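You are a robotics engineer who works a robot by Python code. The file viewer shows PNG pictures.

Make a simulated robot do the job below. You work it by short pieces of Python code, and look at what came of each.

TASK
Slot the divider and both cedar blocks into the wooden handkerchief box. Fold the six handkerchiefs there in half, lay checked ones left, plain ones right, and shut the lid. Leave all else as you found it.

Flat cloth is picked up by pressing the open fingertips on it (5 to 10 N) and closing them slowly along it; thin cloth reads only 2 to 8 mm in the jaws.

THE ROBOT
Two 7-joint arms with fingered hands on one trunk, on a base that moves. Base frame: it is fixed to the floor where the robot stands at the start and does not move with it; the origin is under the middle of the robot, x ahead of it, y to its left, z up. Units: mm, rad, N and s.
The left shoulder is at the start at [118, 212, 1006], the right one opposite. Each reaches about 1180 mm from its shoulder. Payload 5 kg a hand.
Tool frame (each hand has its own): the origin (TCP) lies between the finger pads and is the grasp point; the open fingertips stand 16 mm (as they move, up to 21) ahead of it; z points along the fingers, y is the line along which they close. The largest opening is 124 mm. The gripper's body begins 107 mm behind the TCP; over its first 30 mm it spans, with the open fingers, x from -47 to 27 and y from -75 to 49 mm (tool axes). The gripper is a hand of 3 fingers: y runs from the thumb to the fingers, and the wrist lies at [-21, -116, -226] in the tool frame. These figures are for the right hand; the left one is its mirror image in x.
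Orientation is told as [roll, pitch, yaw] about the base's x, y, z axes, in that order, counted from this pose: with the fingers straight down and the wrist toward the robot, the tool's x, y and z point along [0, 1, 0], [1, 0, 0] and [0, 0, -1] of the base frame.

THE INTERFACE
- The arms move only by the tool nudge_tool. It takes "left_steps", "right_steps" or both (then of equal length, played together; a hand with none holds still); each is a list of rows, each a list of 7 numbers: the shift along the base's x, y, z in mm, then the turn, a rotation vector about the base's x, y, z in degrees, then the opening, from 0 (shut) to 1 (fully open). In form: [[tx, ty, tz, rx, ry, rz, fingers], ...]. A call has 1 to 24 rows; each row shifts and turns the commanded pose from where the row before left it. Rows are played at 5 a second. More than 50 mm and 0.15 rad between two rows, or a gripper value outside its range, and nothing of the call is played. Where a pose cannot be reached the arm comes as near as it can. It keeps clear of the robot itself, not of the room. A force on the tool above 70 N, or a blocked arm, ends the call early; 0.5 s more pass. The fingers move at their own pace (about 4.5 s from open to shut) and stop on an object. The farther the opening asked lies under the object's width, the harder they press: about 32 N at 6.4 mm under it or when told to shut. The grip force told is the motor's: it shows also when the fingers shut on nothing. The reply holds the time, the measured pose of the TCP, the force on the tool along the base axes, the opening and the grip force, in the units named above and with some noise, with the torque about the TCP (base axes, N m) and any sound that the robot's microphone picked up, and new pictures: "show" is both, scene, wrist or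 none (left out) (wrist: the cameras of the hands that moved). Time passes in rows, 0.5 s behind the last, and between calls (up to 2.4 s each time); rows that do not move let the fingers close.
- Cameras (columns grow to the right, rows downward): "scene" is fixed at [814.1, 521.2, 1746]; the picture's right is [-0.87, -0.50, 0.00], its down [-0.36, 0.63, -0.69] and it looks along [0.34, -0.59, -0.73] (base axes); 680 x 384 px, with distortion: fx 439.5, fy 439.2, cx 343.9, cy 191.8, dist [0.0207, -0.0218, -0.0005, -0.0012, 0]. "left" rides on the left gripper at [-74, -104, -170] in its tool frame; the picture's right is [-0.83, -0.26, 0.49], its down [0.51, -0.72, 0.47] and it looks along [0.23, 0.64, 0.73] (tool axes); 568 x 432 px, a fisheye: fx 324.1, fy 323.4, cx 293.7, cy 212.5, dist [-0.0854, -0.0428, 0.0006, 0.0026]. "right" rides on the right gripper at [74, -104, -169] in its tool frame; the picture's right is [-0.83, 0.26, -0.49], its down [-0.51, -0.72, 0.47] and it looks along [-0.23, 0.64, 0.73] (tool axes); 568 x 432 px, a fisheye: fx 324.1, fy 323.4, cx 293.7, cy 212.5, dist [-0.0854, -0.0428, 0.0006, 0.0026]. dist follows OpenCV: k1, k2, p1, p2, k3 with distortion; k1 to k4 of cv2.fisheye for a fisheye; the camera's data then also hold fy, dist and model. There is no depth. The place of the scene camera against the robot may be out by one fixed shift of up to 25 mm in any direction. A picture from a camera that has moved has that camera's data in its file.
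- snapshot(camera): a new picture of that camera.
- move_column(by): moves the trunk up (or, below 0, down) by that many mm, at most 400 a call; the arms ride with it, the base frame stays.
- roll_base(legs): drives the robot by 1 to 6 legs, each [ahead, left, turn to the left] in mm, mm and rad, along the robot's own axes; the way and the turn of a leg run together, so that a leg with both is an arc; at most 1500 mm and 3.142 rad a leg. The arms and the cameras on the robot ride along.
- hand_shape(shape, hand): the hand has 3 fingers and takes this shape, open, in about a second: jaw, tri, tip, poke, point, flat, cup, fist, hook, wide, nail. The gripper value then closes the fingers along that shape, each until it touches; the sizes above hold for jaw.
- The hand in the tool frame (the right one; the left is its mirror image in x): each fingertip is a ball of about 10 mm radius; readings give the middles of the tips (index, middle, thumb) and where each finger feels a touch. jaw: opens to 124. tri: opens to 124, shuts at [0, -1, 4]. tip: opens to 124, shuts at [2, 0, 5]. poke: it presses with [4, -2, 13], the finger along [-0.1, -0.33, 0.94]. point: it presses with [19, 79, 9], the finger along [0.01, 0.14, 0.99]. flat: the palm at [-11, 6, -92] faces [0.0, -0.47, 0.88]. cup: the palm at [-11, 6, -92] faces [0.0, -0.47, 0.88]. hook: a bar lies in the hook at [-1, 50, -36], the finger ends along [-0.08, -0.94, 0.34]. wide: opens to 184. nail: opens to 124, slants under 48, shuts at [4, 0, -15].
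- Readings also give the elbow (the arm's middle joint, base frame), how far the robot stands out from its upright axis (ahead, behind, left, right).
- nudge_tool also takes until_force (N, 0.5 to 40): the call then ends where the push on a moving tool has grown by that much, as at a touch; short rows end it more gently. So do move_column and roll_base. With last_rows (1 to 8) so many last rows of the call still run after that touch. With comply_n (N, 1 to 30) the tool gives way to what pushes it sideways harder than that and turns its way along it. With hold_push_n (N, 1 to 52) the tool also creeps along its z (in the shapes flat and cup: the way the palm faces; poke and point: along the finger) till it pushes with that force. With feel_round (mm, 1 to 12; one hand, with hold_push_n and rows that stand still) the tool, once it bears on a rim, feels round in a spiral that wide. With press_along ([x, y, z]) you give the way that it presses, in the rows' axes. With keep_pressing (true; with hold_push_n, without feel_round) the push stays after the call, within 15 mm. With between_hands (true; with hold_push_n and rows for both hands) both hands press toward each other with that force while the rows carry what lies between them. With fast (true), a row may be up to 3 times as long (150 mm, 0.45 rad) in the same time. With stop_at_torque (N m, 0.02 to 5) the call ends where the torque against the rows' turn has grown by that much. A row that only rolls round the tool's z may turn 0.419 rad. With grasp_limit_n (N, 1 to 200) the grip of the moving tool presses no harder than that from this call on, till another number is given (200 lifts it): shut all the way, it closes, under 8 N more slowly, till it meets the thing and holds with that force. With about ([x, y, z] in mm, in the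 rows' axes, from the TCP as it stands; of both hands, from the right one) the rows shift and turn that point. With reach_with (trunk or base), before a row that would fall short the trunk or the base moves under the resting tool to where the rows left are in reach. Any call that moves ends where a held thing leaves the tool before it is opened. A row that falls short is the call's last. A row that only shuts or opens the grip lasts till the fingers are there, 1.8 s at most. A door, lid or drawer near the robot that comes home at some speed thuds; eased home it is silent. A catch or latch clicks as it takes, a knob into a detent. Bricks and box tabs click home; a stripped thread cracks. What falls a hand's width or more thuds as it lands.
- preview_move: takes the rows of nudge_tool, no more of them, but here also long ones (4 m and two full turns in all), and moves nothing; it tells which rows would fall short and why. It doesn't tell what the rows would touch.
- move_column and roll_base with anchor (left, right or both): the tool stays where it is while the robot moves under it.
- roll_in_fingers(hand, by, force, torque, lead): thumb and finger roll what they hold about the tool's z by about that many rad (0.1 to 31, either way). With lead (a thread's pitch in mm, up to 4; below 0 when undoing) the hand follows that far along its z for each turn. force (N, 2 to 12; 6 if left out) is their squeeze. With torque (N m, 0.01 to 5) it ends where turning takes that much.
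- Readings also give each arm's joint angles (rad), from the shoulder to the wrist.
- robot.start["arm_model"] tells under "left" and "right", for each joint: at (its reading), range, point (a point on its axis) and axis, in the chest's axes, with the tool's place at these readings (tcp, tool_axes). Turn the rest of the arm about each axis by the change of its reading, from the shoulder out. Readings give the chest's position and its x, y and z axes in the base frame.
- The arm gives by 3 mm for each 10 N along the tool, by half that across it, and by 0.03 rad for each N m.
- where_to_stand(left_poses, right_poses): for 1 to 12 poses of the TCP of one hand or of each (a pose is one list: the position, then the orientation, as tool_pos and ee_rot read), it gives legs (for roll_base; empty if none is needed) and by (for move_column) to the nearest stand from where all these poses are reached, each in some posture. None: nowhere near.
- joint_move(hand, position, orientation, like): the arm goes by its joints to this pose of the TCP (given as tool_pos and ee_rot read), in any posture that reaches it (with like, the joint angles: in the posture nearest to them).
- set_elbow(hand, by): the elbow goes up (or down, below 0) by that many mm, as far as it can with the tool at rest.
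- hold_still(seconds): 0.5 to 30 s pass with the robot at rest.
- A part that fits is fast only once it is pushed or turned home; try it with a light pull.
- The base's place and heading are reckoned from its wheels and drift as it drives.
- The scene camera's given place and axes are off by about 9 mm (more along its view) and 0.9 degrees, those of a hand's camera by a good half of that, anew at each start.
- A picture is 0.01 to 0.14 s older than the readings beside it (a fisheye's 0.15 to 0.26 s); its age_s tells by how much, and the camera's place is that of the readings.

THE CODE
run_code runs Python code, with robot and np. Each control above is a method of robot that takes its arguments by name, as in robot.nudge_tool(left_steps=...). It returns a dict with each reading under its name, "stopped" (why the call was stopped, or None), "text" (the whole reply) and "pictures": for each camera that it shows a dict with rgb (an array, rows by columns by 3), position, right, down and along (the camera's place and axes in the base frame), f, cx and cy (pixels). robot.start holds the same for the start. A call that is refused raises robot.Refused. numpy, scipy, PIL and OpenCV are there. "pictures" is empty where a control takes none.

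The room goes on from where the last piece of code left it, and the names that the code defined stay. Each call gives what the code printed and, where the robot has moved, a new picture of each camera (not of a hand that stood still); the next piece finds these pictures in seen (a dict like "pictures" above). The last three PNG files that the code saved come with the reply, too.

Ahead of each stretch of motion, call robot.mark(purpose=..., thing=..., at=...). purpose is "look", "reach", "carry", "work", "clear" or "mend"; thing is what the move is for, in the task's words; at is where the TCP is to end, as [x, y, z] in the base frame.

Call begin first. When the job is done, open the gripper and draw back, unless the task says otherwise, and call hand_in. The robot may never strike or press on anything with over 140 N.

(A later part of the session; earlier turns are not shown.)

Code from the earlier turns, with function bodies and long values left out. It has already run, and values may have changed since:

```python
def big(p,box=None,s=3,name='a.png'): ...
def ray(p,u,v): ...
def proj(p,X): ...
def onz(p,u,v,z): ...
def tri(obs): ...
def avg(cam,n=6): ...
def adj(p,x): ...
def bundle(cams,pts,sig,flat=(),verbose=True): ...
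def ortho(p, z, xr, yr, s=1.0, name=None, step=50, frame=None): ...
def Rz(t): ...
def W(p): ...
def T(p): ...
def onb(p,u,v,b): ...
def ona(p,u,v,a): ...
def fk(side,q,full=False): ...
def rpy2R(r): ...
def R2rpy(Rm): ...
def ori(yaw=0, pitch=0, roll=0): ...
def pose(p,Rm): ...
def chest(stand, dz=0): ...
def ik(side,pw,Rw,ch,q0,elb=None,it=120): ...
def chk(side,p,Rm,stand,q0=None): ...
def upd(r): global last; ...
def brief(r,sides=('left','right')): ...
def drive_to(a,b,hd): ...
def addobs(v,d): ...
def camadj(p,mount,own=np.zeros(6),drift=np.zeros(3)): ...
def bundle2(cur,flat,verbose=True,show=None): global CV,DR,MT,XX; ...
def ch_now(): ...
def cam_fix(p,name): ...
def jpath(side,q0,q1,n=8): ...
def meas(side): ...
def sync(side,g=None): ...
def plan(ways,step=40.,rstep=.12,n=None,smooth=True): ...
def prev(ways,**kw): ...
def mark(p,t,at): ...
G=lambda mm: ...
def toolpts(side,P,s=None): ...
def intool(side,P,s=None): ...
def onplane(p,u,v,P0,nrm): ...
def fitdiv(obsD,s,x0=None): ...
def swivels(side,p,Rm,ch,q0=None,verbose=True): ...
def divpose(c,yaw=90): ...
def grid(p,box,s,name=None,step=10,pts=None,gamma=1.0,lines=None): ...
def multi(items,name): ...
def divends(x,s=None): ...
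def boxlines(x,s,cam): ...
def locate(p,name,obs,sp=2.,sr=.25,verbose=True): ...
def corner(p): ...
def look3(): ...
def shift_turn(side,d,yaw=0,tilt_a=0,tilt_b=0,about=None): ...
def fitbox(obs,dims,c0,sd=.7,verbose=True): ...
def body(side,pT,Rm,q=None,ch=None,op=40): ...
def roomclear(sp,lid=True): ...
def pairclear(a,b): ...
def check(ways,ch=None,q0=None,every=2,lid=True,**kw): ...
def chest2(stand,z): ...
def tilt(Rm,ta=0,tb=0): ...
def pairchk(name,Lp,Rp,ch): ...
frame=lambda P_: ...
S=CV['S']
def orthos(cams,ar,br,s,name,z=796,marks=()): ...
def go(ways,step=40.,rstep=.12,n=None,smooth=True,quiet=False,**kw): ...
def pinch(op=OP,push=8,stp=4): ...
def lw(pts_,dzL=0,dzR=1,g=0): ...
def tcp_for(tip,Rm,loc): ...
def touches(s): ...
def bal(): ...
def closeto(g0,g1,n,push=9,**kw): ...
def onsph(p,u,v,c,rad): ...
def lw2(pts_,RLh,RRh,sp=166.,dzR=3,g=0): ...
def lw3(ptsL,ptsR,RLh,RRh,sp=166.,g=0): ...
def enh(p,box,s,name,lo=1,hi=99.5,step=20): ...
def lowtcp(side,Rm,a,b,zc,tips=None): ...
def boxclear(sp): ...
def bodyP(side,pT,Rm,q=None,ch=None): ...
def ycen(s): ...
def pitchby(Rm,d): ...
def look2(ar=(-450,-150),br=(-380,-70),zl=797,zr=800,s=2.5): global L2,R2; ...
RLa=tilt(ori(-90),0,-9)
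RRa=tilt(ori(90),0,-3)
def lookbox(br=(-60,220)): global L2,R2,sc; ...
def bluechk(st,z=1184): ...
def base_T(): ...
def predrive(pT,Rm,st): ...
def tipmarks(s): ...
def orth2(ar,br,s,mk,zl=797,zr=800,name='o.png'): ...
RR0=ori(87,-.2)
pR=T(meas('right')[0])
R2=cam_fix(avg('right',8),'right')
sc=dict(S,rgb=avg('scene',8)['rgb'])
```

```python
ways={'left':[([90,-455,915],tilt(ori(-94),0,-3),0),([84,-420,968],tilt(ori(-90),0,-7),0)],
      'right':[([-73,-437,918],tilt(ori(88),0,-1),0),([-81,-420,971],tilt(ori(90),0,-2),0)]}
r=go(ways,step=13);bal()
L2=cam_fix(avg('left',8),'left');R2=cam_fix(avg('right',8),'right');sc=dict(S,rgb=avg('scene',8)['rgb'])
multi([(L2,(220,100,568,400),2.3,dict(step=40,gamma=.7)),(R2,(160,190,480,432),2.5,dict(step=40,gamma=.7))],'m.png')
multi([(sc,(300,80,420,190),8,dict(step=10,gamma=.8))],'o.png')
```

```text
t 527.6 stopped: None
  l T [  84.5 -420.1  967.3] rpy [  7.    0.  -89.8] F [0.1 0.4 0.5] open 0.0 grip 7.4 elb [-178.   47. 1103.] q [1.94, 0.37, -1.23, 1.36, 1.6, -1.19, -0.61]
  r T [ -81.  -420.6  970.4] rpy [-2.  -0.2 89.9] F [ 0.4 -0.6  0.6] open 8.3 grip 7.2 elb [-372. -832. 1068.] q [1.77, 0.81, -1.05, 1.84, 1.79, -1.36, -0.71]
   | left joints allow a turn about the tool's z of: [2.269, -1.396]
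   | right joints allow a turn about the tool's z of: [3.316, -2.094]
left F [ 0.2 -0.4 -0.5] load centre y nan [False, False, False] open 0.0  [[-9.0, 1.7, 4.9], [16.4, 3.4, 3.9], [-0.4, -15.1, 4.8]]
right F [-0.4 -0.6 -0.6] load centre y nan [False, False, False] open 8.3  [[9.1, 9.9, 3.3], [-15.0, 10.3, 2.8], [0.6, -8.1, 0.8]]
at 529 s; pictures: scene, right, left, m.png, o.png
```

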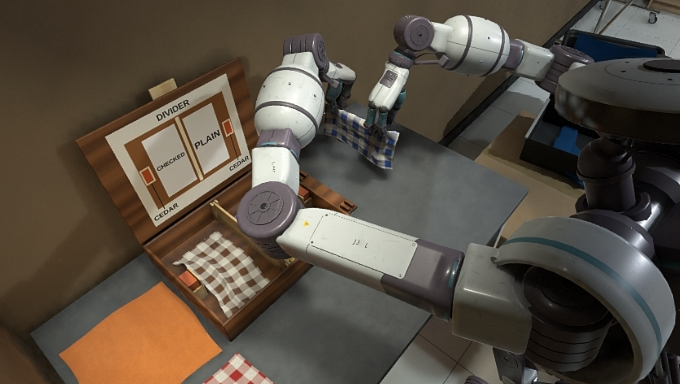

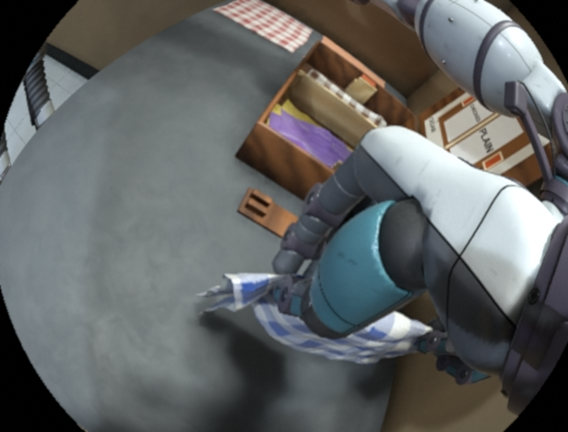

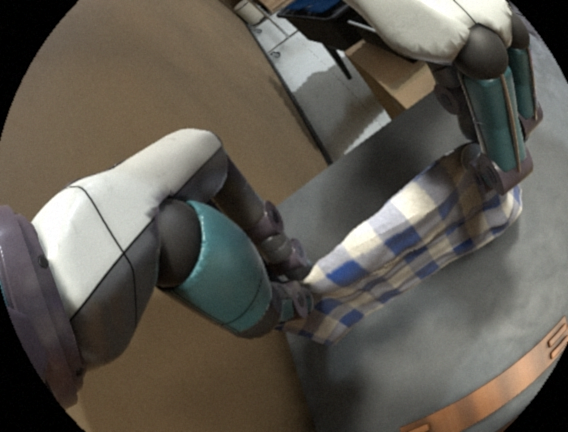

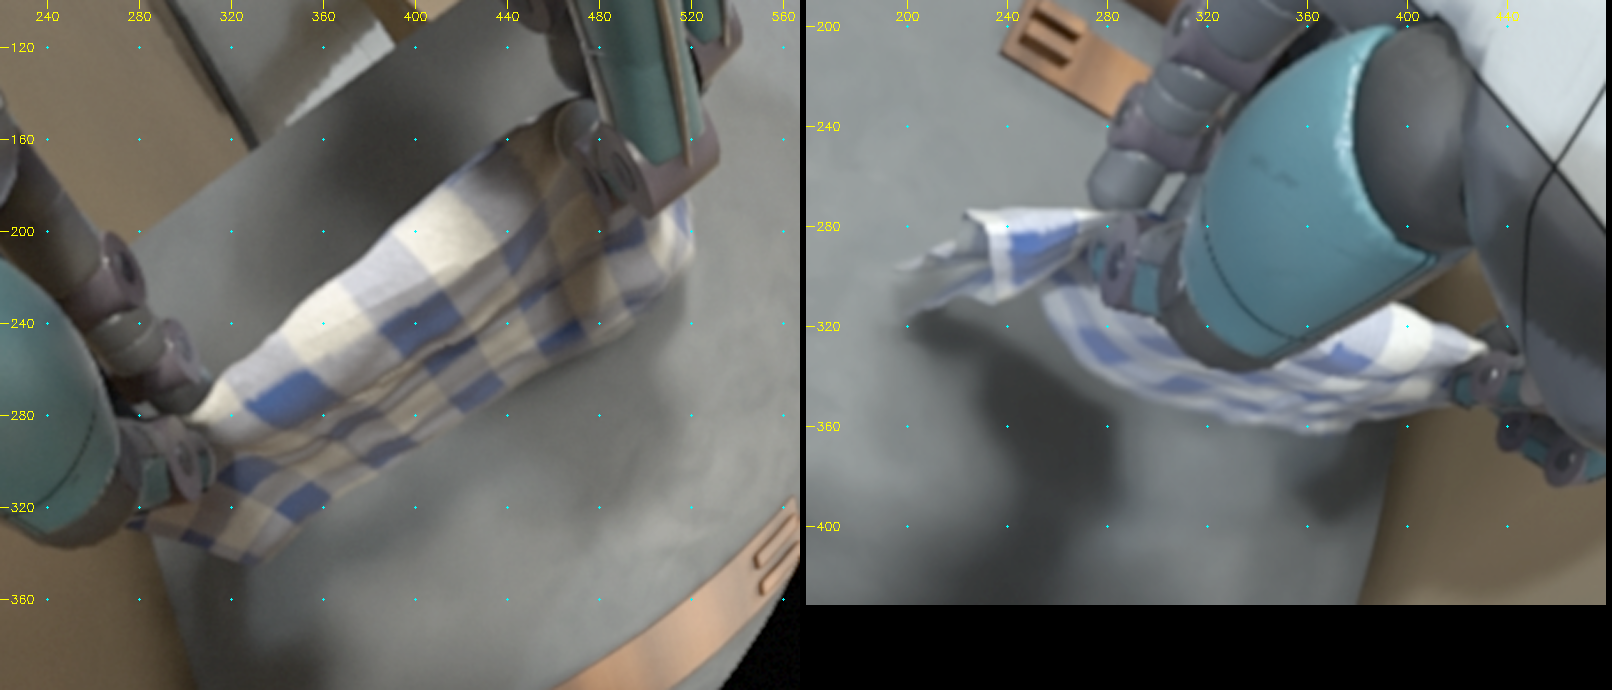

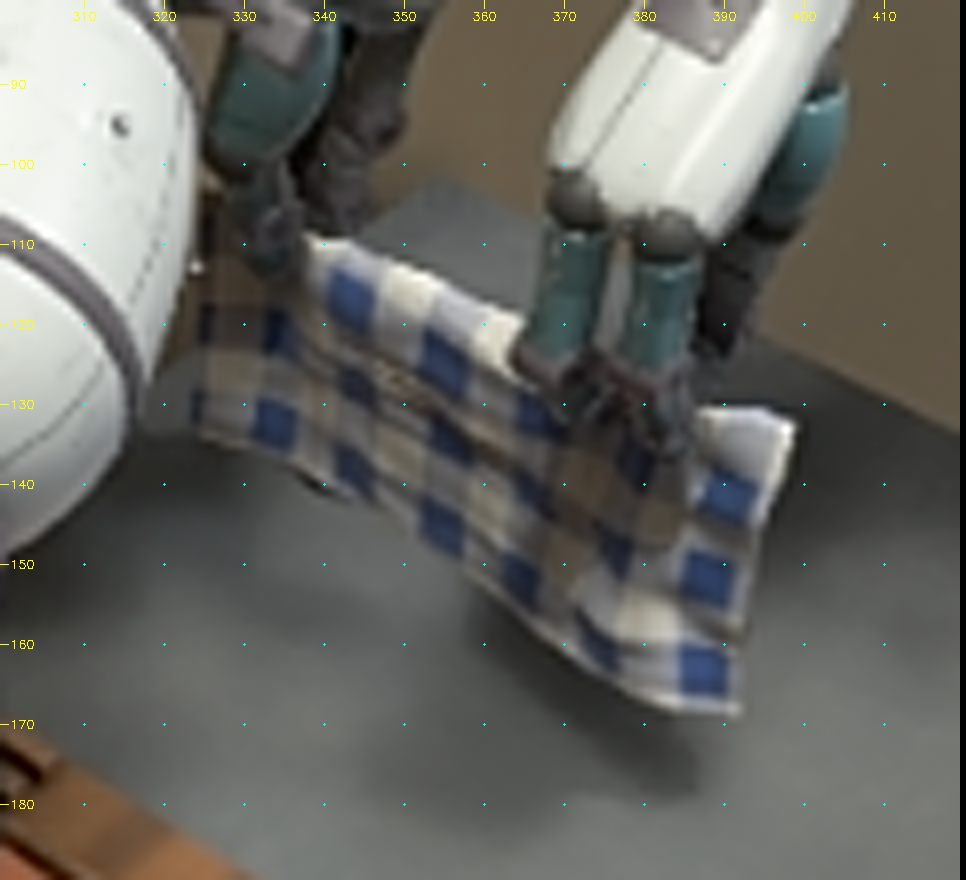

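```python
def TT(o): 
    X,e=tri(o);return T(X).round(),e
print('near +b',TT([(R2,195,297),(sc,392,168.5)]))
print('near -b?',TT([(R2,200,316),(sc,392.5,159)]),TT([(R2,200,316),(sc,392,168.5)]))
print('far +b',TT([(L2,330,345),(sc,323.5,133)]))
print('near crest',TT([(R2,224,274),(sc,399,133)]))
def onb(c,u,v,b):
    p1=T(onz(c,u,v,800));p2=T(onz(c,u,v,950));t=(b-p1[1])/(p2[1]-p1[1]);return (p1+t*(p2-p1)).round()
for uv in [(256,310),(280,345),(320,357),(365,362)]:
    print(uv,[onb(R2,*uv,b) for b in (-425,-440)])
for uv in [(330,345),(400,292),(480,245),(520,210)]:
    print('L',uv,[onb(L2,*uv,b) for b in (-415,-400)])
multi([(R2,(180,255,300,350),7,dict(step=20,gamma=.7))],'m.png')
```

```text
near +b (array([-118., -421.,  838.]), [0.8, 0.8])
near -b? (array([-107., -440.,  853.]), [1.3, 1.3]) (array([-107., -433.,  823.]), [4.0, 4.0])
far +b (array([ 126., -395.,  855.]), [1.5, 1.5])
near crest (array([-121., -438.,  959.]), [2.1, 2.1])
(256, 310) [array([ -74., -425.,  895.]), array([ -87., -440.,  932.])]
(280, 345) [array([ -12., -425.,  831.]), array([ -35., -440.,  878.])]
(320, 357) [array([  32., -425.,  845.]), array([   3., -440.,  890.])]
(365, 362) [array([  67., -425.,  882.]), array([  33., -440.,  921.])]
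L (330, 345) [array([ 161., -415.,  788.]), array([ 137., -400.,  837.])]
L (400, 292) [array([  48., -415.,  834.]), array([  40., -400.,  876.])]
L (480, 245) [array([ -46., -415.,  811.]), array([ -41., -400.,  857.])]
L (520, 210) [array([-108., -415.,  813.]), array([ -93., -400.,  859.])]
at 529 s; pictures: m.png
```

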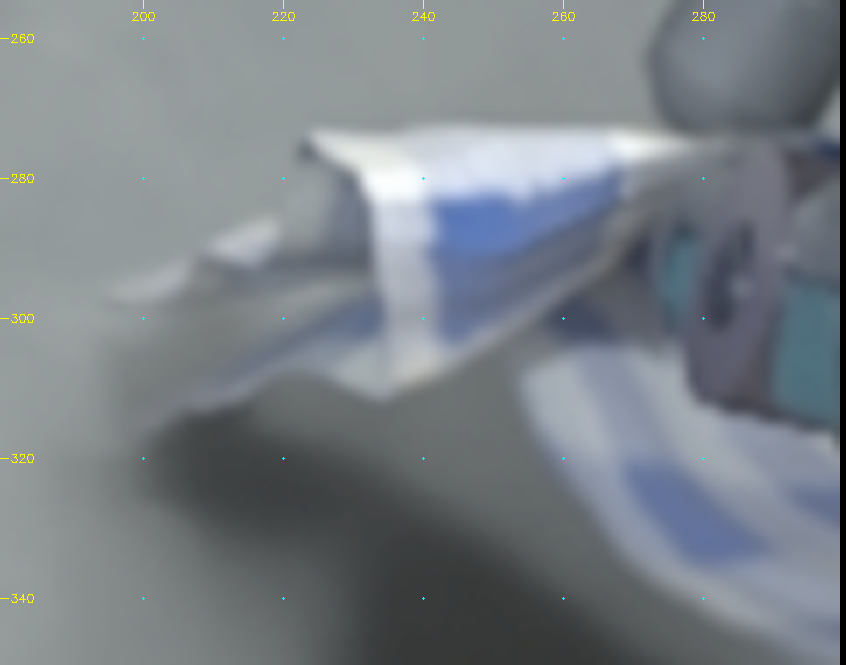

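```python
ways=lw2([(82,-345,1024,0),(80,-100,1032,0),(80,60,1022,0),(80,66,968,0),(80,4,956,0)],RLa,RRa,sp=165)
check(ways,step=[25,30,25,18,14],every=3)
prev(ways,step=[25,30,25,18,14])
pts=[(80,9,940,0),(80,30,920,0),(80,68,888,-1),(80,100,860,-3),(80,120,840,-4),(80,128,830,-3)]
w2=lw2([(82,-345,1024,0),(80,-100,1032,0),(80,60,1022,0),(80,66,968,0),(80,4,956,0)]+pts,RLa,RRa,sp=165)
prev(w2,step=30)
```

```text
0 (71, 11, 7) l e0 elb[-180, 60, 1112] {} | r e0 elb[-359, -823, 1076] {}
3 (69, 11, 7) l e0 elb[-193, 107, 1126] {} | r e0 elb[-323, -790, 1092] {}
6 (69, 11, 7) l e0 elb[-217, 161, 1124] {} | r e0 elb[-284, -740, 1097] {}
9 (69, 11, 7) l e0 elb[-249, 214, 1122] {} | r e0 elb[-247, -675, 1104] {}
12 (69, 11, 7) l e0 elb[-281, 256, 1123] {} | r e0 elb[-221, -607, 1113] {}
15 (69, 11, 7) l e0 elb[-313, 290, 1124] {} | r e0 elb[-205, -532, 1122] {}
18 (69, 11, 7) l e0 elb[-335, 310, 1126] {} | r e0 elb[-201, -470, 1128] {}
21 (69, 11, 7) l e0 elb[-343, 315, 1116] {} | r e0 elb[-203, -461, 1114] {}
24 (69, 11, 7) l e0 elb[-347, 316, 1106] {} | r e0 elb[-205, -465, 1096] {}
27 (69, 11, 7) l e0 elb[-336, 306, 1100] {} | r e0 elb[-208, -504, 1087] {}
28 (69, 11, 7) l e0 elb[-330, 301, 1099] {} | r e0 elb[-209, -522, 1084] {}
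29 rows; every row is in reach
left fingertips at the last pose, as now bent (base frame): [[1400.0, 58.0, 949.0], [1424.0, 52.0, 954.0], [1411.0, 73.0, 951.0]]
right fingertips at the last pose, as now bent (base frame): [[1239.0, 99.0, 954.0], [1262.0, 96.0, 956.0], [1243.0, 80.0, 957.0]]
32 rows; every row is in reach
left fingertips at the last pose, as now bent (base frame): [[1423.0, 179.0, 823.0], [1447.0, 174.0, 828.0], [1435.0, 195.0, 824.0]]
right fingertips at the last pose, as now bent (base frame): [[1262.0, 221.0, 827.0], [1285.0, 218.0, 830.0], [1266.0, 202.0, 832.0]]
at 529 s; pictures: scene
```

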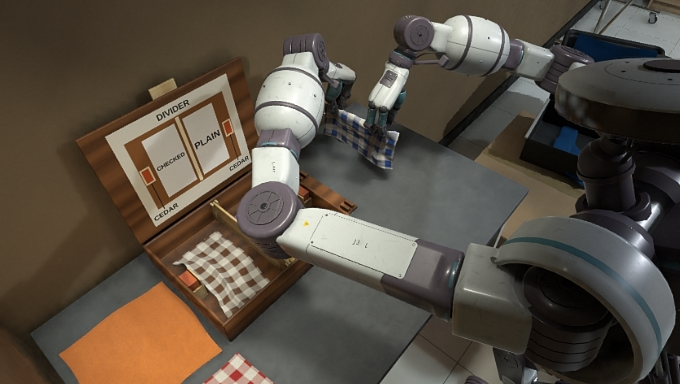

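```python
mark('carry','blue checked handkerchief',[80,128,830])
r=go(ways,step=[25,30,25,18,14]);bal()
lookbox()
```

```text
t 536.1 stopped: None
  l T [ 79.8   4.  955.5] rpy [  8.9   0.3 -89.9] F [-0.1  0.2  0.2] open 0.0 grip 6.6 elb [-330.  300. 1096.] q [1.78, 0.99, -1.05, 1.48, 1.86, -1.35, -1.12]
  r T [-85.1   3.8 958.6] rpy [-3.3 -0.1 89.9] F [ 0.6 -0.4  0.3] open 8.3 grip 7.1 elb [-205. -531. 1125.] q [2.01, 0.1, -1.41, 1.56, 1.55, -1.07, -0.25]
   | left joints allow a turn about the tool's z of: [2.094, -1.396]
   | right joints allow a turn about the tool's z of: [2.094, -1.745]
left F [-0.1 -0.2 -0.2] load centre y nan [False, False, False] open 0.0  [[-9.0, 1.7, 4.9], [16.4, 3.4, 3.9], [-0.4, -15.1, 4.8]]
right F [-0.6 -0.4 -0.3] load centre y nan [False, False, False] open 8.3  [[9.1, 9.9, 3.3], [-15.0, 10.3, 2.8], [0.6, -8.1, 0.8]]
at 537 s; pictures: scene, right, left, m.png, o.png
```

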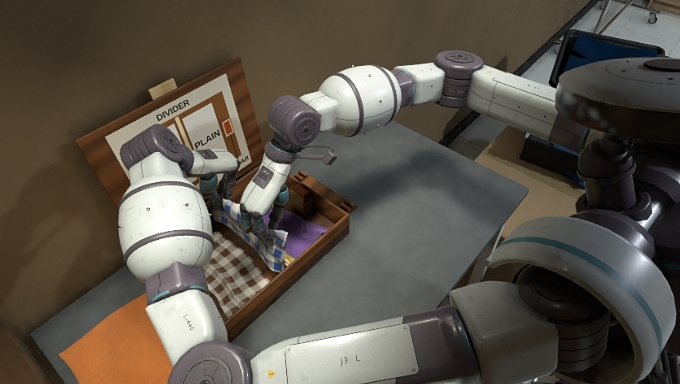

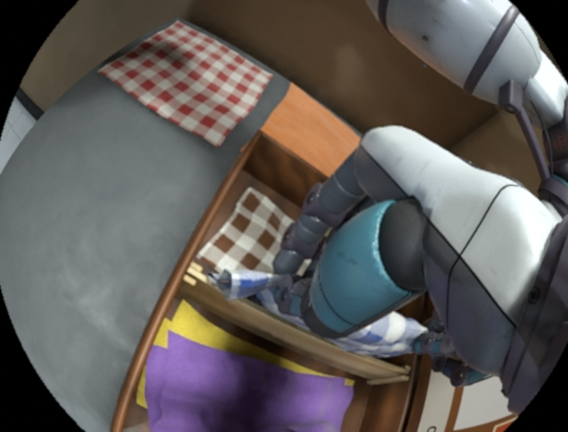

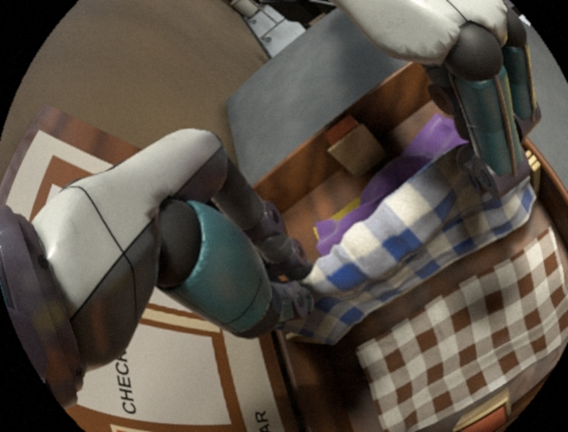

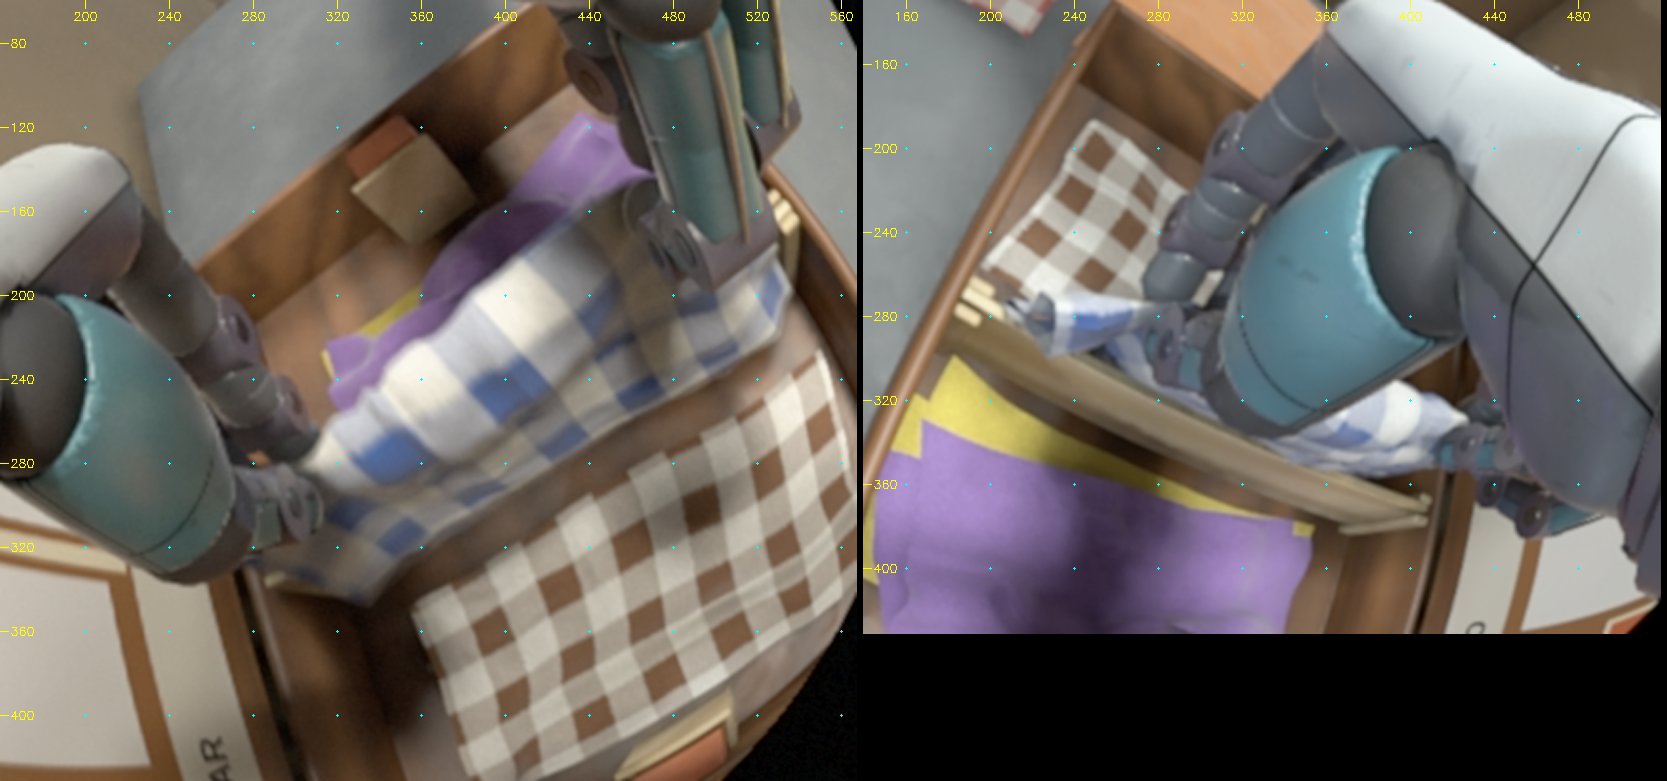

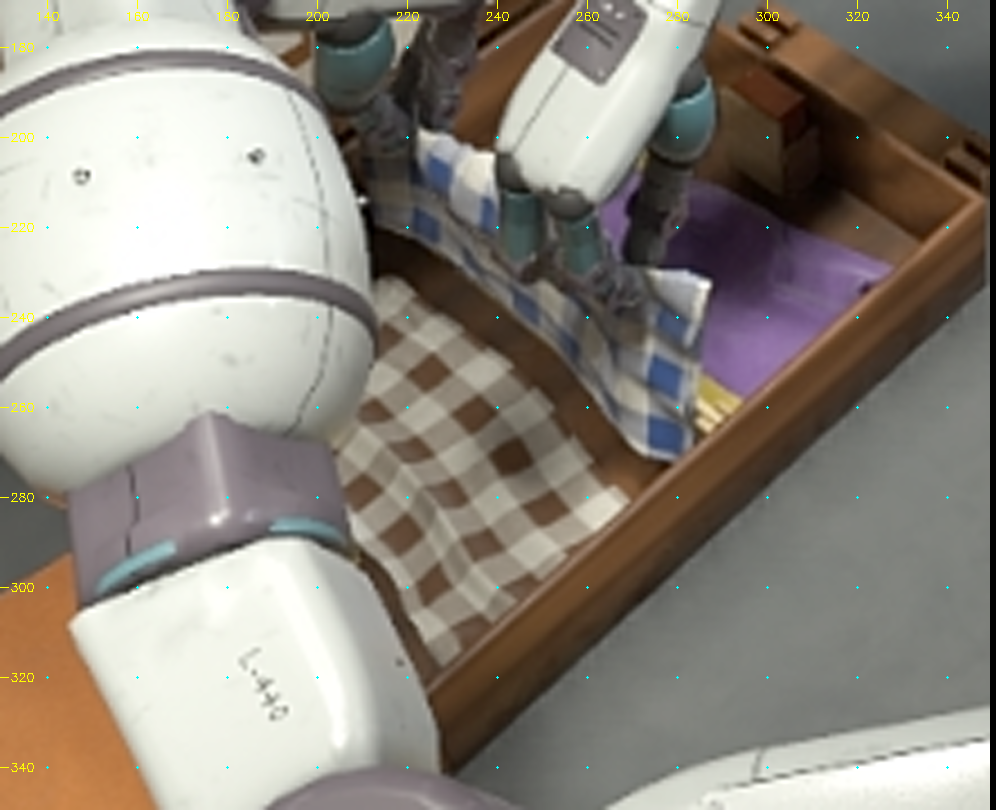

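```python
pts=[(80,8,936,0),(80,25,917,0),(80,62,888,-1),(80,97,861,-3),(80,118,843,-4),(80,127,833,-4)]
ways=lw2(pts,RLa,RRa,sp=165)
r=go(ways,step=[8,9,11,11,8,6]);bal()
lookbox();orthos([L2,R2],(-160,160),(-20,210),2.6,'o.png',z=808)
```

```text
t 542.8 stopped: None
  l T [ 80.6 126.6 832.4] rpy [  9.1  -3.8 -89.9] F [-0.2  0.2  0.5] open 0.0 grip 7.1 elb [-372.  324. 1060.] q [1.6, 1.06, -1.03, 1.27, 2.0, -1.29, -1.49]
  r T [-85.2 126.5 836. ] rpy [-3.1  4.  89.9] F [ 0.5 -0.2  0.6] open 8.3 grip 7.9 elb [-217. -393. 1077.] q [1.91, -0.19, -1.53, 1.23, 1.45, -1.0, -0.29]
   | left joints allow a turn about the tool's z of: [1.745, -1.396]
   | right joints allow a turn about the tool's z of: [1.745, -0.698]
left F [-0.1 -0.1 -0.5] load centre y nan [False, False, False] open 0.0  [[-9.0, 1.7, 4.9], [16.4, 3.4, 3.9], [-0.4, -15.1, 4.8]]
right F [-0.6 -0.2 -0.6] load centre y nan [False, False, False] open 8.3  [[9.1, 9.9, 3.3], [-15.0, 10.3, 2.8], [0.6, -8.1, 0.8]]
at 543 s; pictures: scene, right, left, m.png, o.png
```

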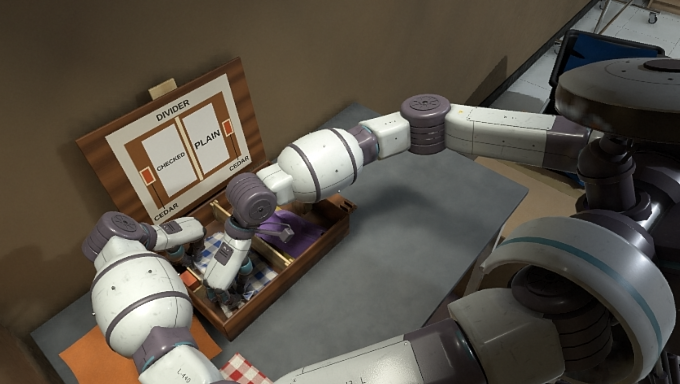

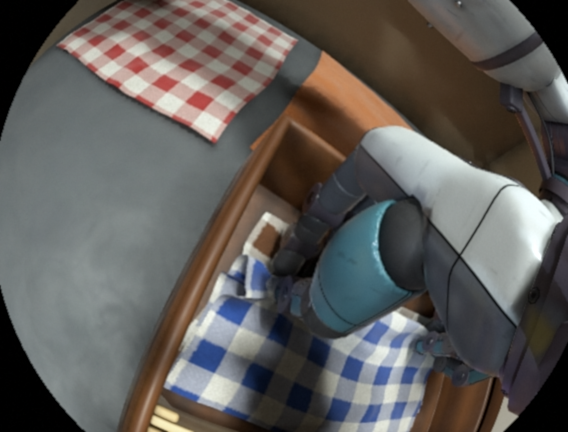

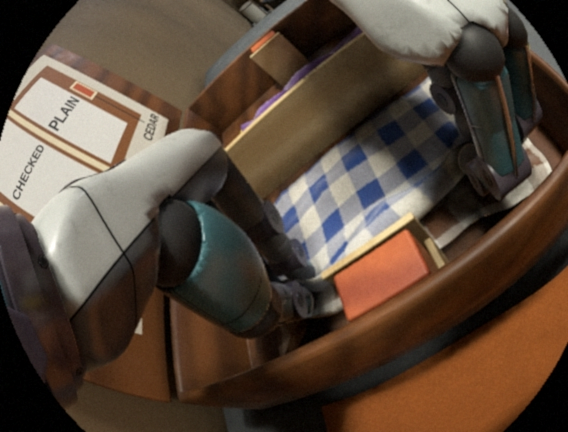

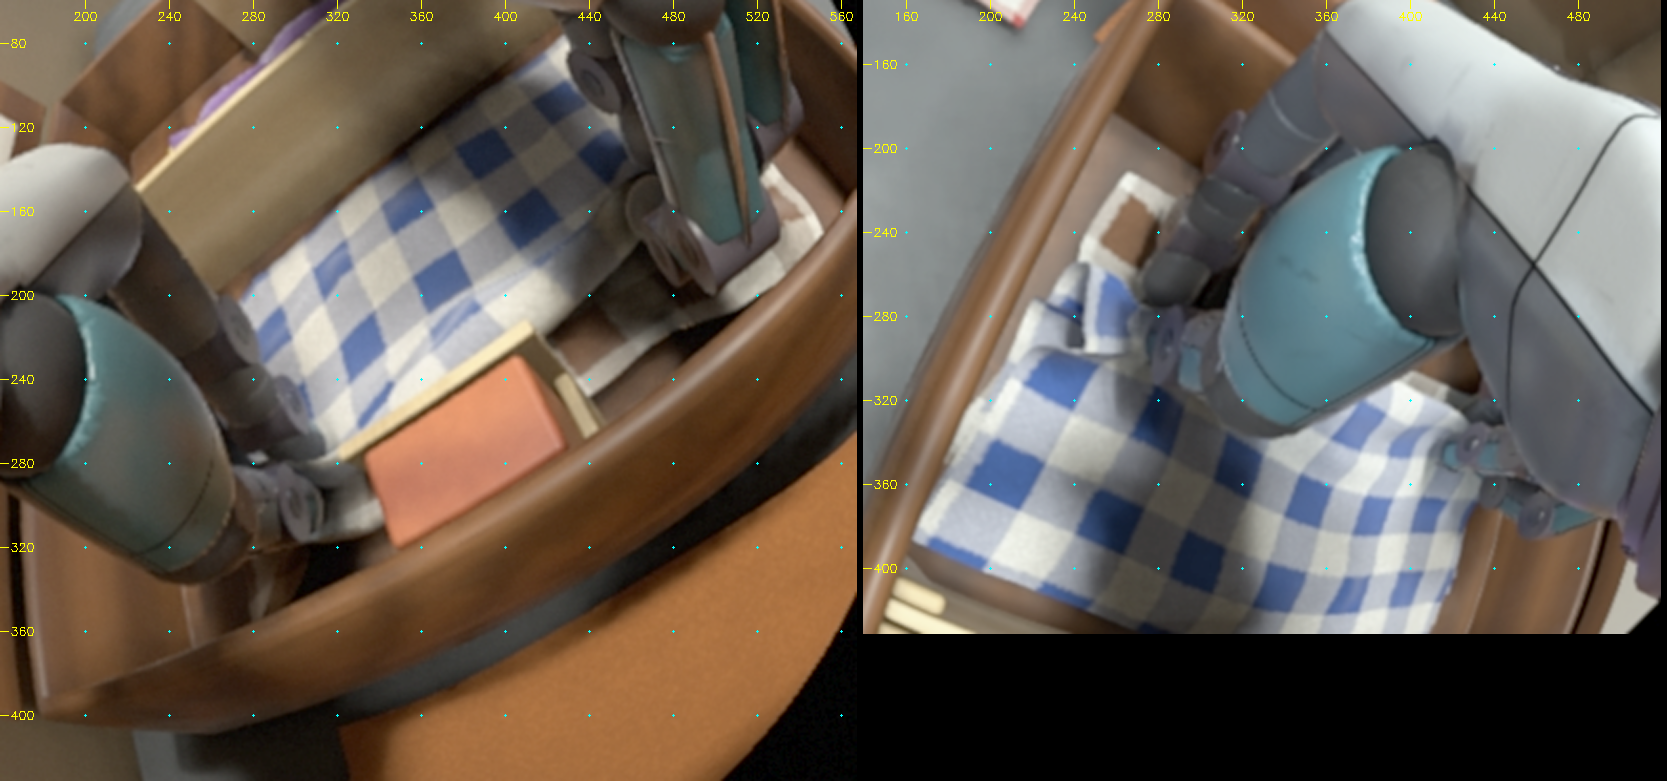

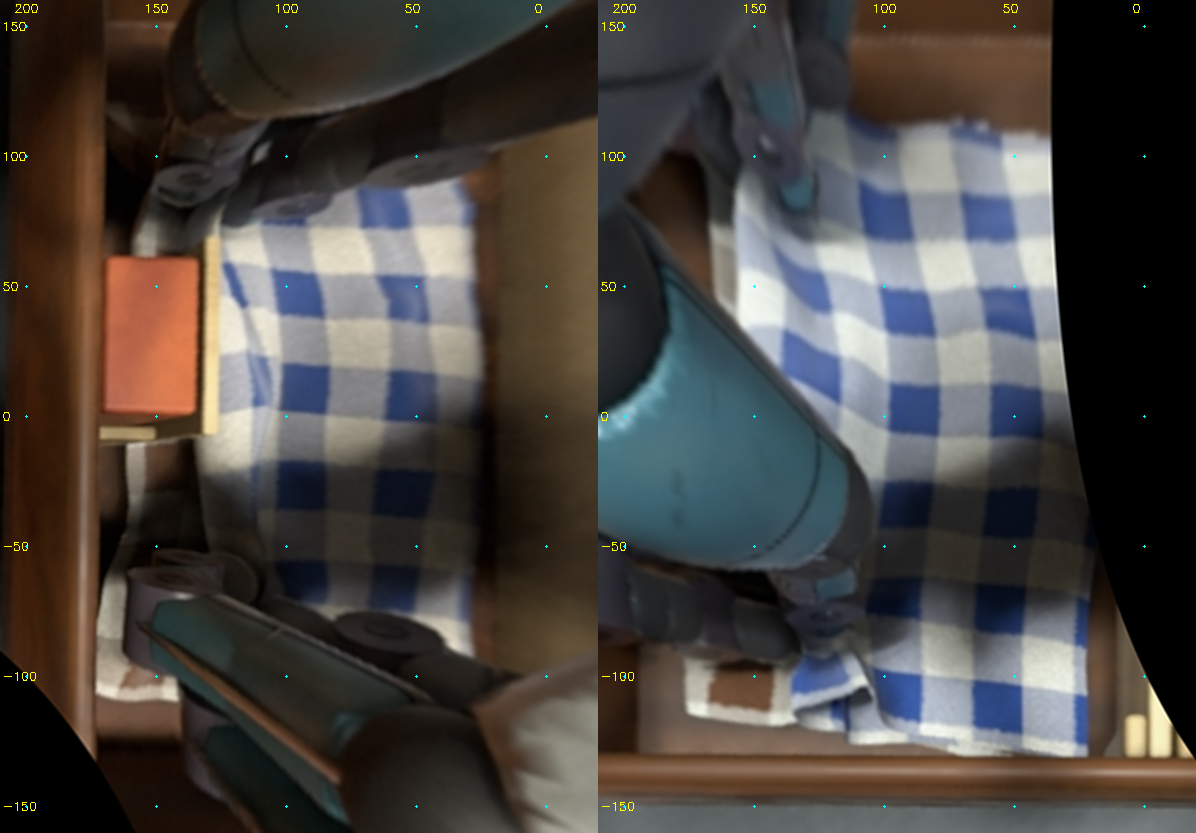

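```python
mark('clear','blue checked handkerchief',[60,110,950])
r=go({'left':[(None,None,G(17))],'right':[(None,None,G(22))]},n=[5],quiet=True)
r=go({'left':[([80,134,858],tilt(RLa,0),G(17)),([62,112,945],tilt(RLa,0),G(30))],'right':[([-85,135,861],tilt(RRa,2),G(22)),([-110,105,948],tilt(RRa,0),G(30))]},step=[7,25])
lookbox();orthos([L2,R2],(-160,160),(-20,210),2.6,'o.png',z=810)
```

```text
t 547.3 stopped: None
  l T [ 62.6 110.9 944.5] rpy [  8.8   0.  -89.8] F [0.1 0.2 0.4] open 29.2 grip 0.0 elb [-375.  337. 1103.] q [1.75, 1.11, -1.04, 1.42, 1.94, -1.39, -1.29]
  r T [-109.9  103.5  947.8] rpy [-3.2  0.1 89.9] F [ 0.3 -0.1  0.7] open 28.9 grip 0.1 elb [-202. -442. 1146.] q [2.06, -0.09, -1.5, 1.43, 1.55, -1.0, -0.18]
   | left joints allow a turn about the tool's z of: [1.92, -1.396]
   | right joints allow a turn about the tool's z of: [1.92, -1.222]
at 547 s; pictures: scene, right, left, m.png, o.png
```

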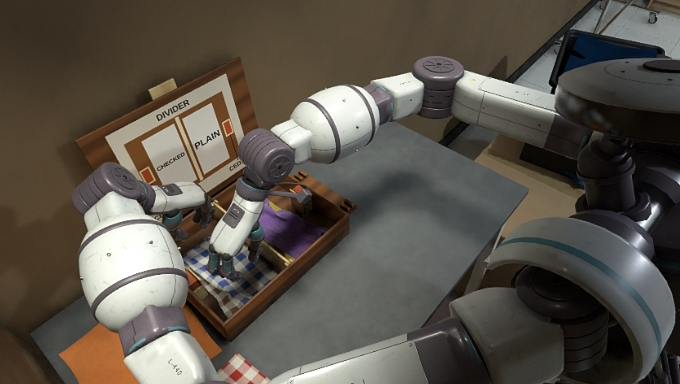

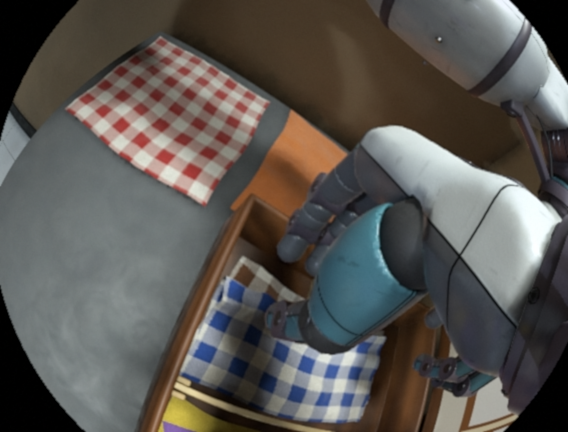

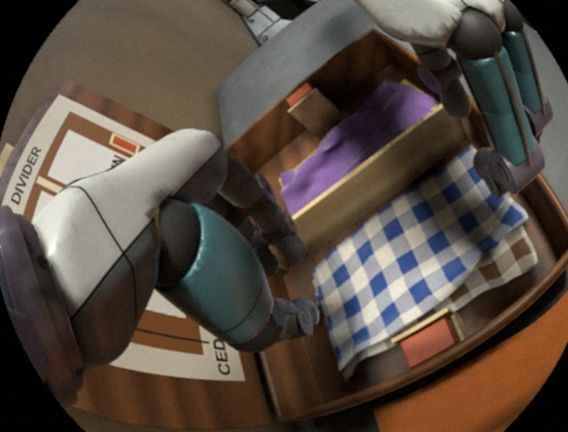

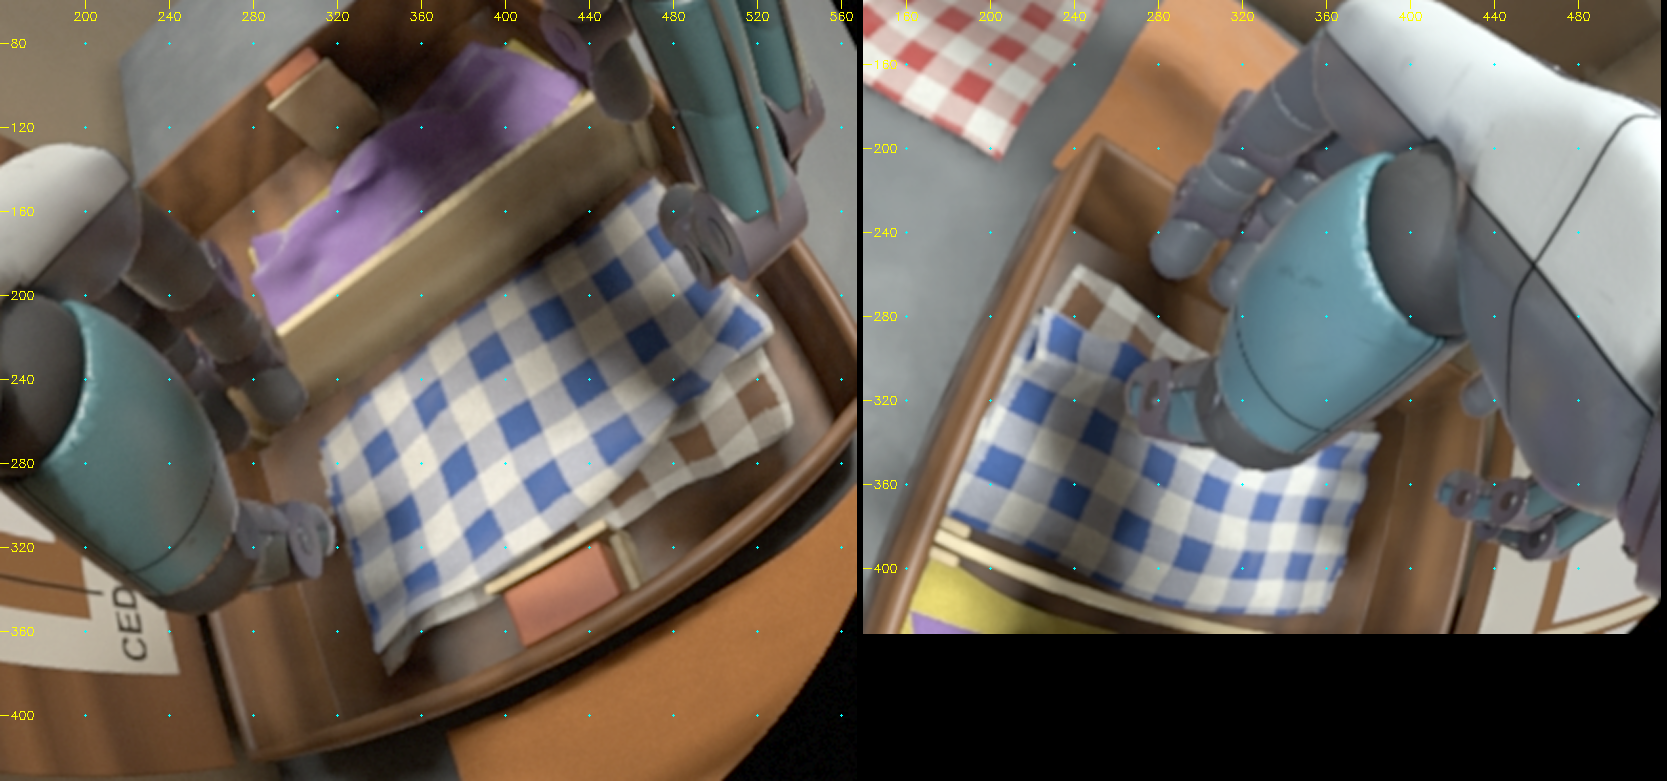

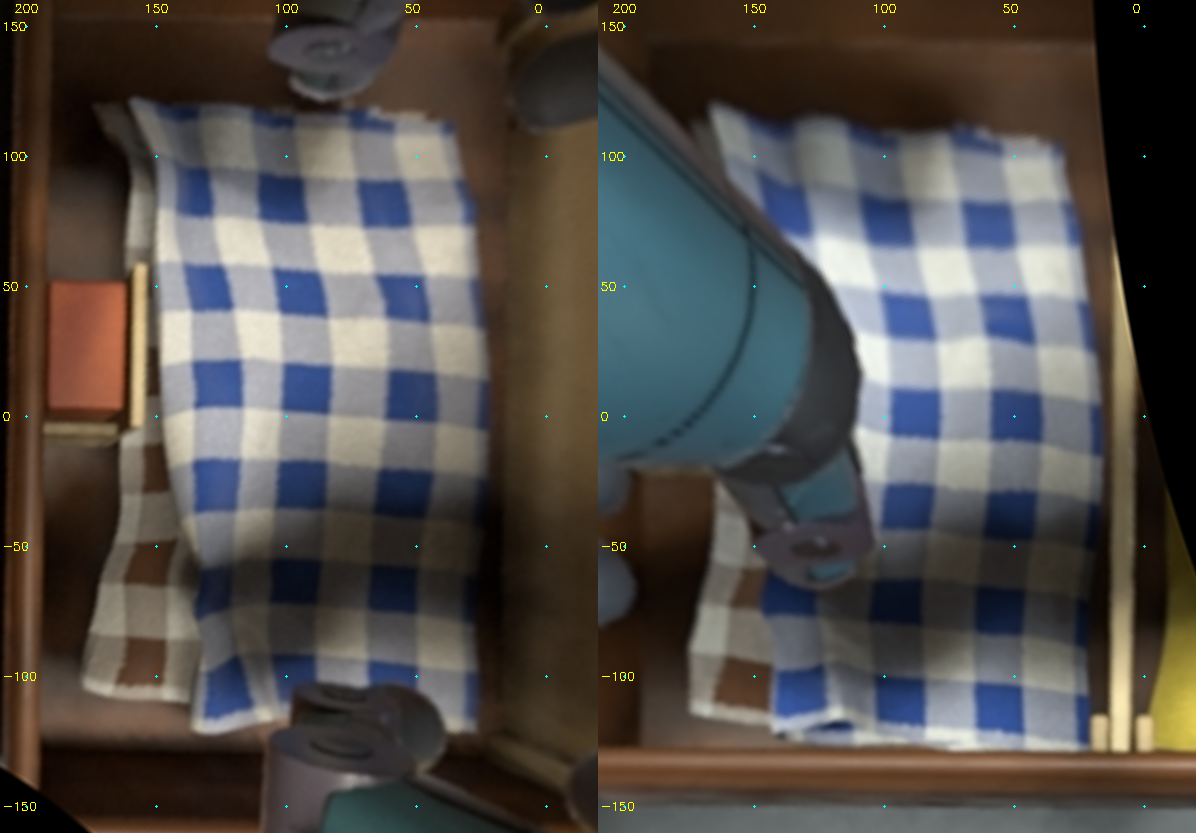

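```python
def redchk(st,z=1184):
    c=ch_now() if st is None else chest2(st,z);print('stand',st,z)
    pairchk('drag0',([-215,243,815],ori(-90,-8)),([-385,245,819],ori(90,8)),c)
    for bm in (130,30):
        pairchk('drag1 %d'%bm,([-215,bm-95,815],ori(-90,-8)),([-385,bm-95,819],ori(90,8)),c)
        pairchk('pinch %d'%bm,([-187,bm,813],ori(-90)),([-408,bm,817],ori(90)),c)
    pairchk('lay0',([112,60,1025],tilt(ori(-90),0,-13)),([-110,60,1028],tilt(ori(90),0,4)),c)
    pairchk('lay1',([112,128,840],tilt(ori(-90),-3,-13)),([-110,128,843],tilt(ori(90),-3,4)),c)
    pairchk('layR',([112,-118,835],tilt(ori(-90),3,-13)),([-110,-118,838],tilt(ori(90),3,4)),c)
for st in [None,(-811,-150,0),(-850,-100,0),(-830,-120,8)]: redchk(st)
```

```text
stand None 1184
drag0 | gap | 86 | l q[1.4, 1.7, -1.2, 1.9, 2.1, -1.1, -1.5] elb[-602, 421, 1196] n21 {'left': 14} | r q[1.7, -0.3, -1.6, 1.7, 0.9, -0.9, 0.4] elb[-261, -330, 990] n8 {}
drag1 130 | gap | 88 | l q[1.4, 1.5, -1.1, 2.2, 1.8, -1.1, -0.9] elb[-522, 406, 1129] n21 {'left': 29} | r q[1.6, 0.1, -1.6, 2.1, 0.9, -1.1, 0.3] elb[-262, -534, 941] n27 {}
pinch 130 | gap | 121 | l q[1.4, 1.6, -1.1, 1.9, 2.1, -1.1, -1.3] elb[-557, 416, 1156] n24 {'left': 19} | r q[1.7, -0.2, -1.6, 1.9, 0.9, -1.2, 0.4] elb[-246, -401, 980] n14 {}
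drag1 30 | gap | 88 | l q[1.5, 1.3, -1.2, 2.2, 1.6, -1.1, -0.6] elb[-454, 376, 1082] n19 {} | r q[1.6, 0.3, -1.5, 2.3, 0.9, -1.1, 0.3] elb[-298, -638, 930] n30 {}
pinch 30 | gap | 121 | l q[1.4, 1.4, -1.1, 2.1, 1.9, -1.0, -1.1] elb[-516, 404, 1120] n21 {} | r q[1.7, 0.0, -1.6, 2.1, 0.9, -1.2, 0.4] elb[-250, -499, 959] n24 {}
lay0 | gap | 63 | l q[1.9, 1.0, -1.0, 1.4, 1.9, -1.5, -1.2] elb[-322, 298, 1116] n17 {} | r q[2.0, -0.1, -1.2, 1.4, 1.6, -1.3, -0.2] elb[-203, -456, 1113] n16 {}
lay1 | gap | 68 | l q[1.6, 1.0, -1.0, 1.2, 1.9, -1.3, -1.5] elb[-356, 311, 1056] n19 {'lid': 28} | r q[1.8, -0.2, -1.4, 1.2, 1.4, -1.1, -0.3] elb[-229, -389, 1033] n15 {}
layR | gap | 81 | l q[1.7, 0.8, -1.2, 1.5, 1.6, -1.1, -1.0] elb[-284, 236, 1043] n23 {'lid': 27} | r q[1.7, 0.3, -1.3, 1.7, 1.5, -1.1, -0.4] elb[-265, -640, 992] n21 {}
stand (-811, -150, 0) 1184
drag0 | gap | 86 | l q[1.5, 1.3, -1.1, 1.8, 1.8, -1.3, -1.1] elb[-593, 514, 1093] n18 {'left': -79} | r q[1.7, 0.0, -1.5, 1.9, 1.0, -1.0, 0.3] elb[-299, -336, 969] n26 {}
drag1 130 | gap | 88 | l q[1.6, 1.0, -1.2, 2.0, 1.6, -1.2, -0.7] elb[-485, 451, 1042] n19 {'left': -16} | r q[1.6, 0.5, -1.4, 2.2, 1.0, -1.0, 0.1] elb[-351, -547, 949] n31 {}
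pinch 130 | gap | 121 | l q[1.5, 1.1, -1.1, 1.9, 1.9, -1.2, -1.0] elb[-539, 484, 1054] n19 {'left': -49} | r q[1.7, 0.2, -1.5, 2.1, 1.0, -1.2, 0.3] elb[-302, -414, 968] n31 {}
drag1 30 | gap | 88 | l q[1.6, 0.8, -1.2, 2.0, 1.5, -1.2, -0.5] elb[-423, 396, 1022] n18 {} | r q[1.5, 0.7, -1.3, 2.3, 1.2, -1.0, -0.0] elb[-410, -647, 961] n30 {}
pinch 30 | gap | 121 | l q[1.5, 1.0, -1.1, 1.9, 1.7, -1.1, -0.8] elb[-488, 449, 1031] n19 {'left': -14} | r q[1.6, 0.4, -1.4, 2.3, 1.0, -1.2, 0.2] elb[-332, -518, 960] n31 {}
lay0 | gap | 68 | l q[2.0, 0.6, -1.1, 1.1, 1.8, -1.4, -1.2] elb[-323, 307, 1128] n18 {} | r q[1.9, 0.2, -1.1, 1.5, 1.6, -1.3, -0.3] elb[-262, -428, 1104] n17 {}
lay1 | gap | 71 | l q[1.8, 0.7, -1.1, 1.0, 1.8, -1.3, -1.5] elb[-353, 327, 1048] n37 {'lid': 28} | r q[1.8, 0.1, -1.3, 1.3, 1.5, -1.2, -0.4] elb[-276, -367, 1026] n19 {}
layR | gap | 81 | l q[1.8, 0.4, -1.2, 1.1, 1.6, -1.1, -1.1] elb[-297, 217, 1048] n23 {'lid': 27} | r q[1.7, 0.6, -1.2, 1.6, 1.7, -1.2, -0.6] elb[-347, -590, 1003] n19 {}
stand (-850, -100, 0) 1184
drag0 | gap | 86 | l q[1.5, 1.2, -1.1, 1.8, 1.8, -1.3, -1.1] elb[-582, 540, 1069] n18 {'left': -105} | r q[1.7, 0.1, -1.5, 1.9, 1.0, -1.0, 0.2] elb[-339, -340, 968] n31 {}
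drag1 130 | gap | 88 | l q[1.6, 0.9, -1.2, 1.9, 1.6, -1.2, -0.6] elb[-475, 460, 1030] n18 {'left': -25} | r q[1.6, 0.6, -1.4, 2.2, 1.2, -1.0, -0.0] elb[-411, -547, 961] n33 {}
pinch 130 | gap | 121 | l q[1.6, 1.0, -1.1, 1.8, 1.8, -1.2, -1.0] elb[-528, 501, 1035] n19 {'left': -66} | r q[1.7, 0.3, -1.4, 2.1, 1.1, -1.1, 0.2] elb[-351, -421, 970] n32 {}
drag1 30 | gap | 88 | l q[1.7, 0.7, -1.3, 1.9, 1.5, -1.2, -0.5] elb[-419, 397, 1017] n19 {} | r q[1.5, 0.8, -1.3, 2.3, 1.3, -0.9, -0.2] elb[-477, -637, 979] n32 {}
pinch 30 | gap | 121 | l q[1.6, 0.9, -1.2, 1.8, 1.7, -1.2, -0.8] elb[-479, 459, 1018] n20 {'left': -24} | r q[1.6, 0.5, -1.4, 2.2, 1.1, -1.1, 0.1] elb[-392, -523, 969] n29 {}
lay0 | gap | 66 | l q[2.0, 0.5, -1.1, 0.9, 1.7, -1.4, -1.2] elb[-330, 297, 1141] n21 {} | r q[2.0, 0.3, -1.1, 1.4, 1.7, -1.4, -0.5] elb[-305, -404, 1106] n16 {}
lay1 | gap | 70 | l q[1.8, 0.5, -1.1, 0.8, 1.8, -1.3, -1.5] elb[-355, 319, 1056] n36 {'lid': 28} | r q[1.8, 0.1, -1.3, 1.3, 1.5, -1.2, -0.5] elb[-315, -345, 1029] n20 {}
layR | gap | 81 | l q[1.9, 0.2, -1.2, 0.8, 1.6, -1.1, -1.2] elb[-312, 191, 1060] n23 {'lid': 27} | r q[1.7, 0.6, -1.2, 1.5, 1.7, -1.2, -0.8] elb[-390, -552, 1010] n19 {}
stand (-830, -120, 8) 1184
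drag0 | gap | 86 | l q[1.6, 1.0, -1.1, 1.8, 1.7, -1.4, -1.1] elb[-591, 522, 1048] n18 {'left': -87} | r q[1.7, 0.2, -1.4, 2.0, 0.9, -1.0, 0.3] elb[-292, -334, 963] n29 {}
drag1 130 | gap | 88 | l q[1.7, 0.8, -1.2, 1.9, 1.6, -1.3, -0.7] elb[-488, 447, 1019] n19 {'left': -12} | r q[1.5, 0.7, -1.3, 2.3, 1.1, -1.0, 0.1] elb[-358, -550, 964] n28 {}
pinch 130 | gap | 121 | l q[1.6, 0.9, -1.1, 1.7, 1.8, -1.3, -1.0] elb[-539, 484, 1019] n19 {'left': -49} | r q[1.6, 0.4, -1.4, 2.2, 1.0, -1.2, 0.3] elb[-300, -414, 967] n30 {}
drag1 30 | gap | 88 | l q[1.7, 0.6, -1.3, 1.9, 1.5, -1.3, -0.5] elb[-434, 388, 1010] n20 {} | r q[1.5, 0.9, -1.3, 2.4, 1.2, -0.9, -0.1] elb[-424, -649, 994] n25 {}
pinch 30 | gap | 121 | l q[1.6, 0.7, -1.2, 1.8, 1.7, -1.2, -0.8] elb[-492, 444, 1006] n20 {'left': -9} | r q[1.6, 0.6, -1.4, 2.3, 1.0, -1.1, 0.2] elb[-338, -520, 970] n26 {}
lay0 | gap | 60 | l q[2.0, 0.3, -1.1, 0.8, 1.7, -1.4, -1.3] elb[-337, 278, 1147] n24 {} | r q[1.9, 0.4, -1.1, 1.6, 1.7, -1.4, -0.3] elb[-261, -426, 1098] n17 {}
lay1 | gap | 64 | l q[1.8, 0.3, -1.1, 0.7, 1.8, -1.3, -1.6] elb[-358, 295, 1061] n34 {'lid': 28} | r q[1.8, 0.3, -1.3, 1.4, 1.5, -1.2, -0.4] elb[-270, -369, 1022] n21 {}
layR | gap | 81 | l q[1.9, 0.1, -1.2, 0.8, 1.6, -1.2, -1.2] elb[-320, 173, 1064] n19 {'lid': 27} | r q[1.6, 0.8, -1.1, 1.7, 1.7, -1.2, -0.7] elb[-356, -584, 1015] n20 {}
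at 547 s; pictures: none, as the robot has not moved
```

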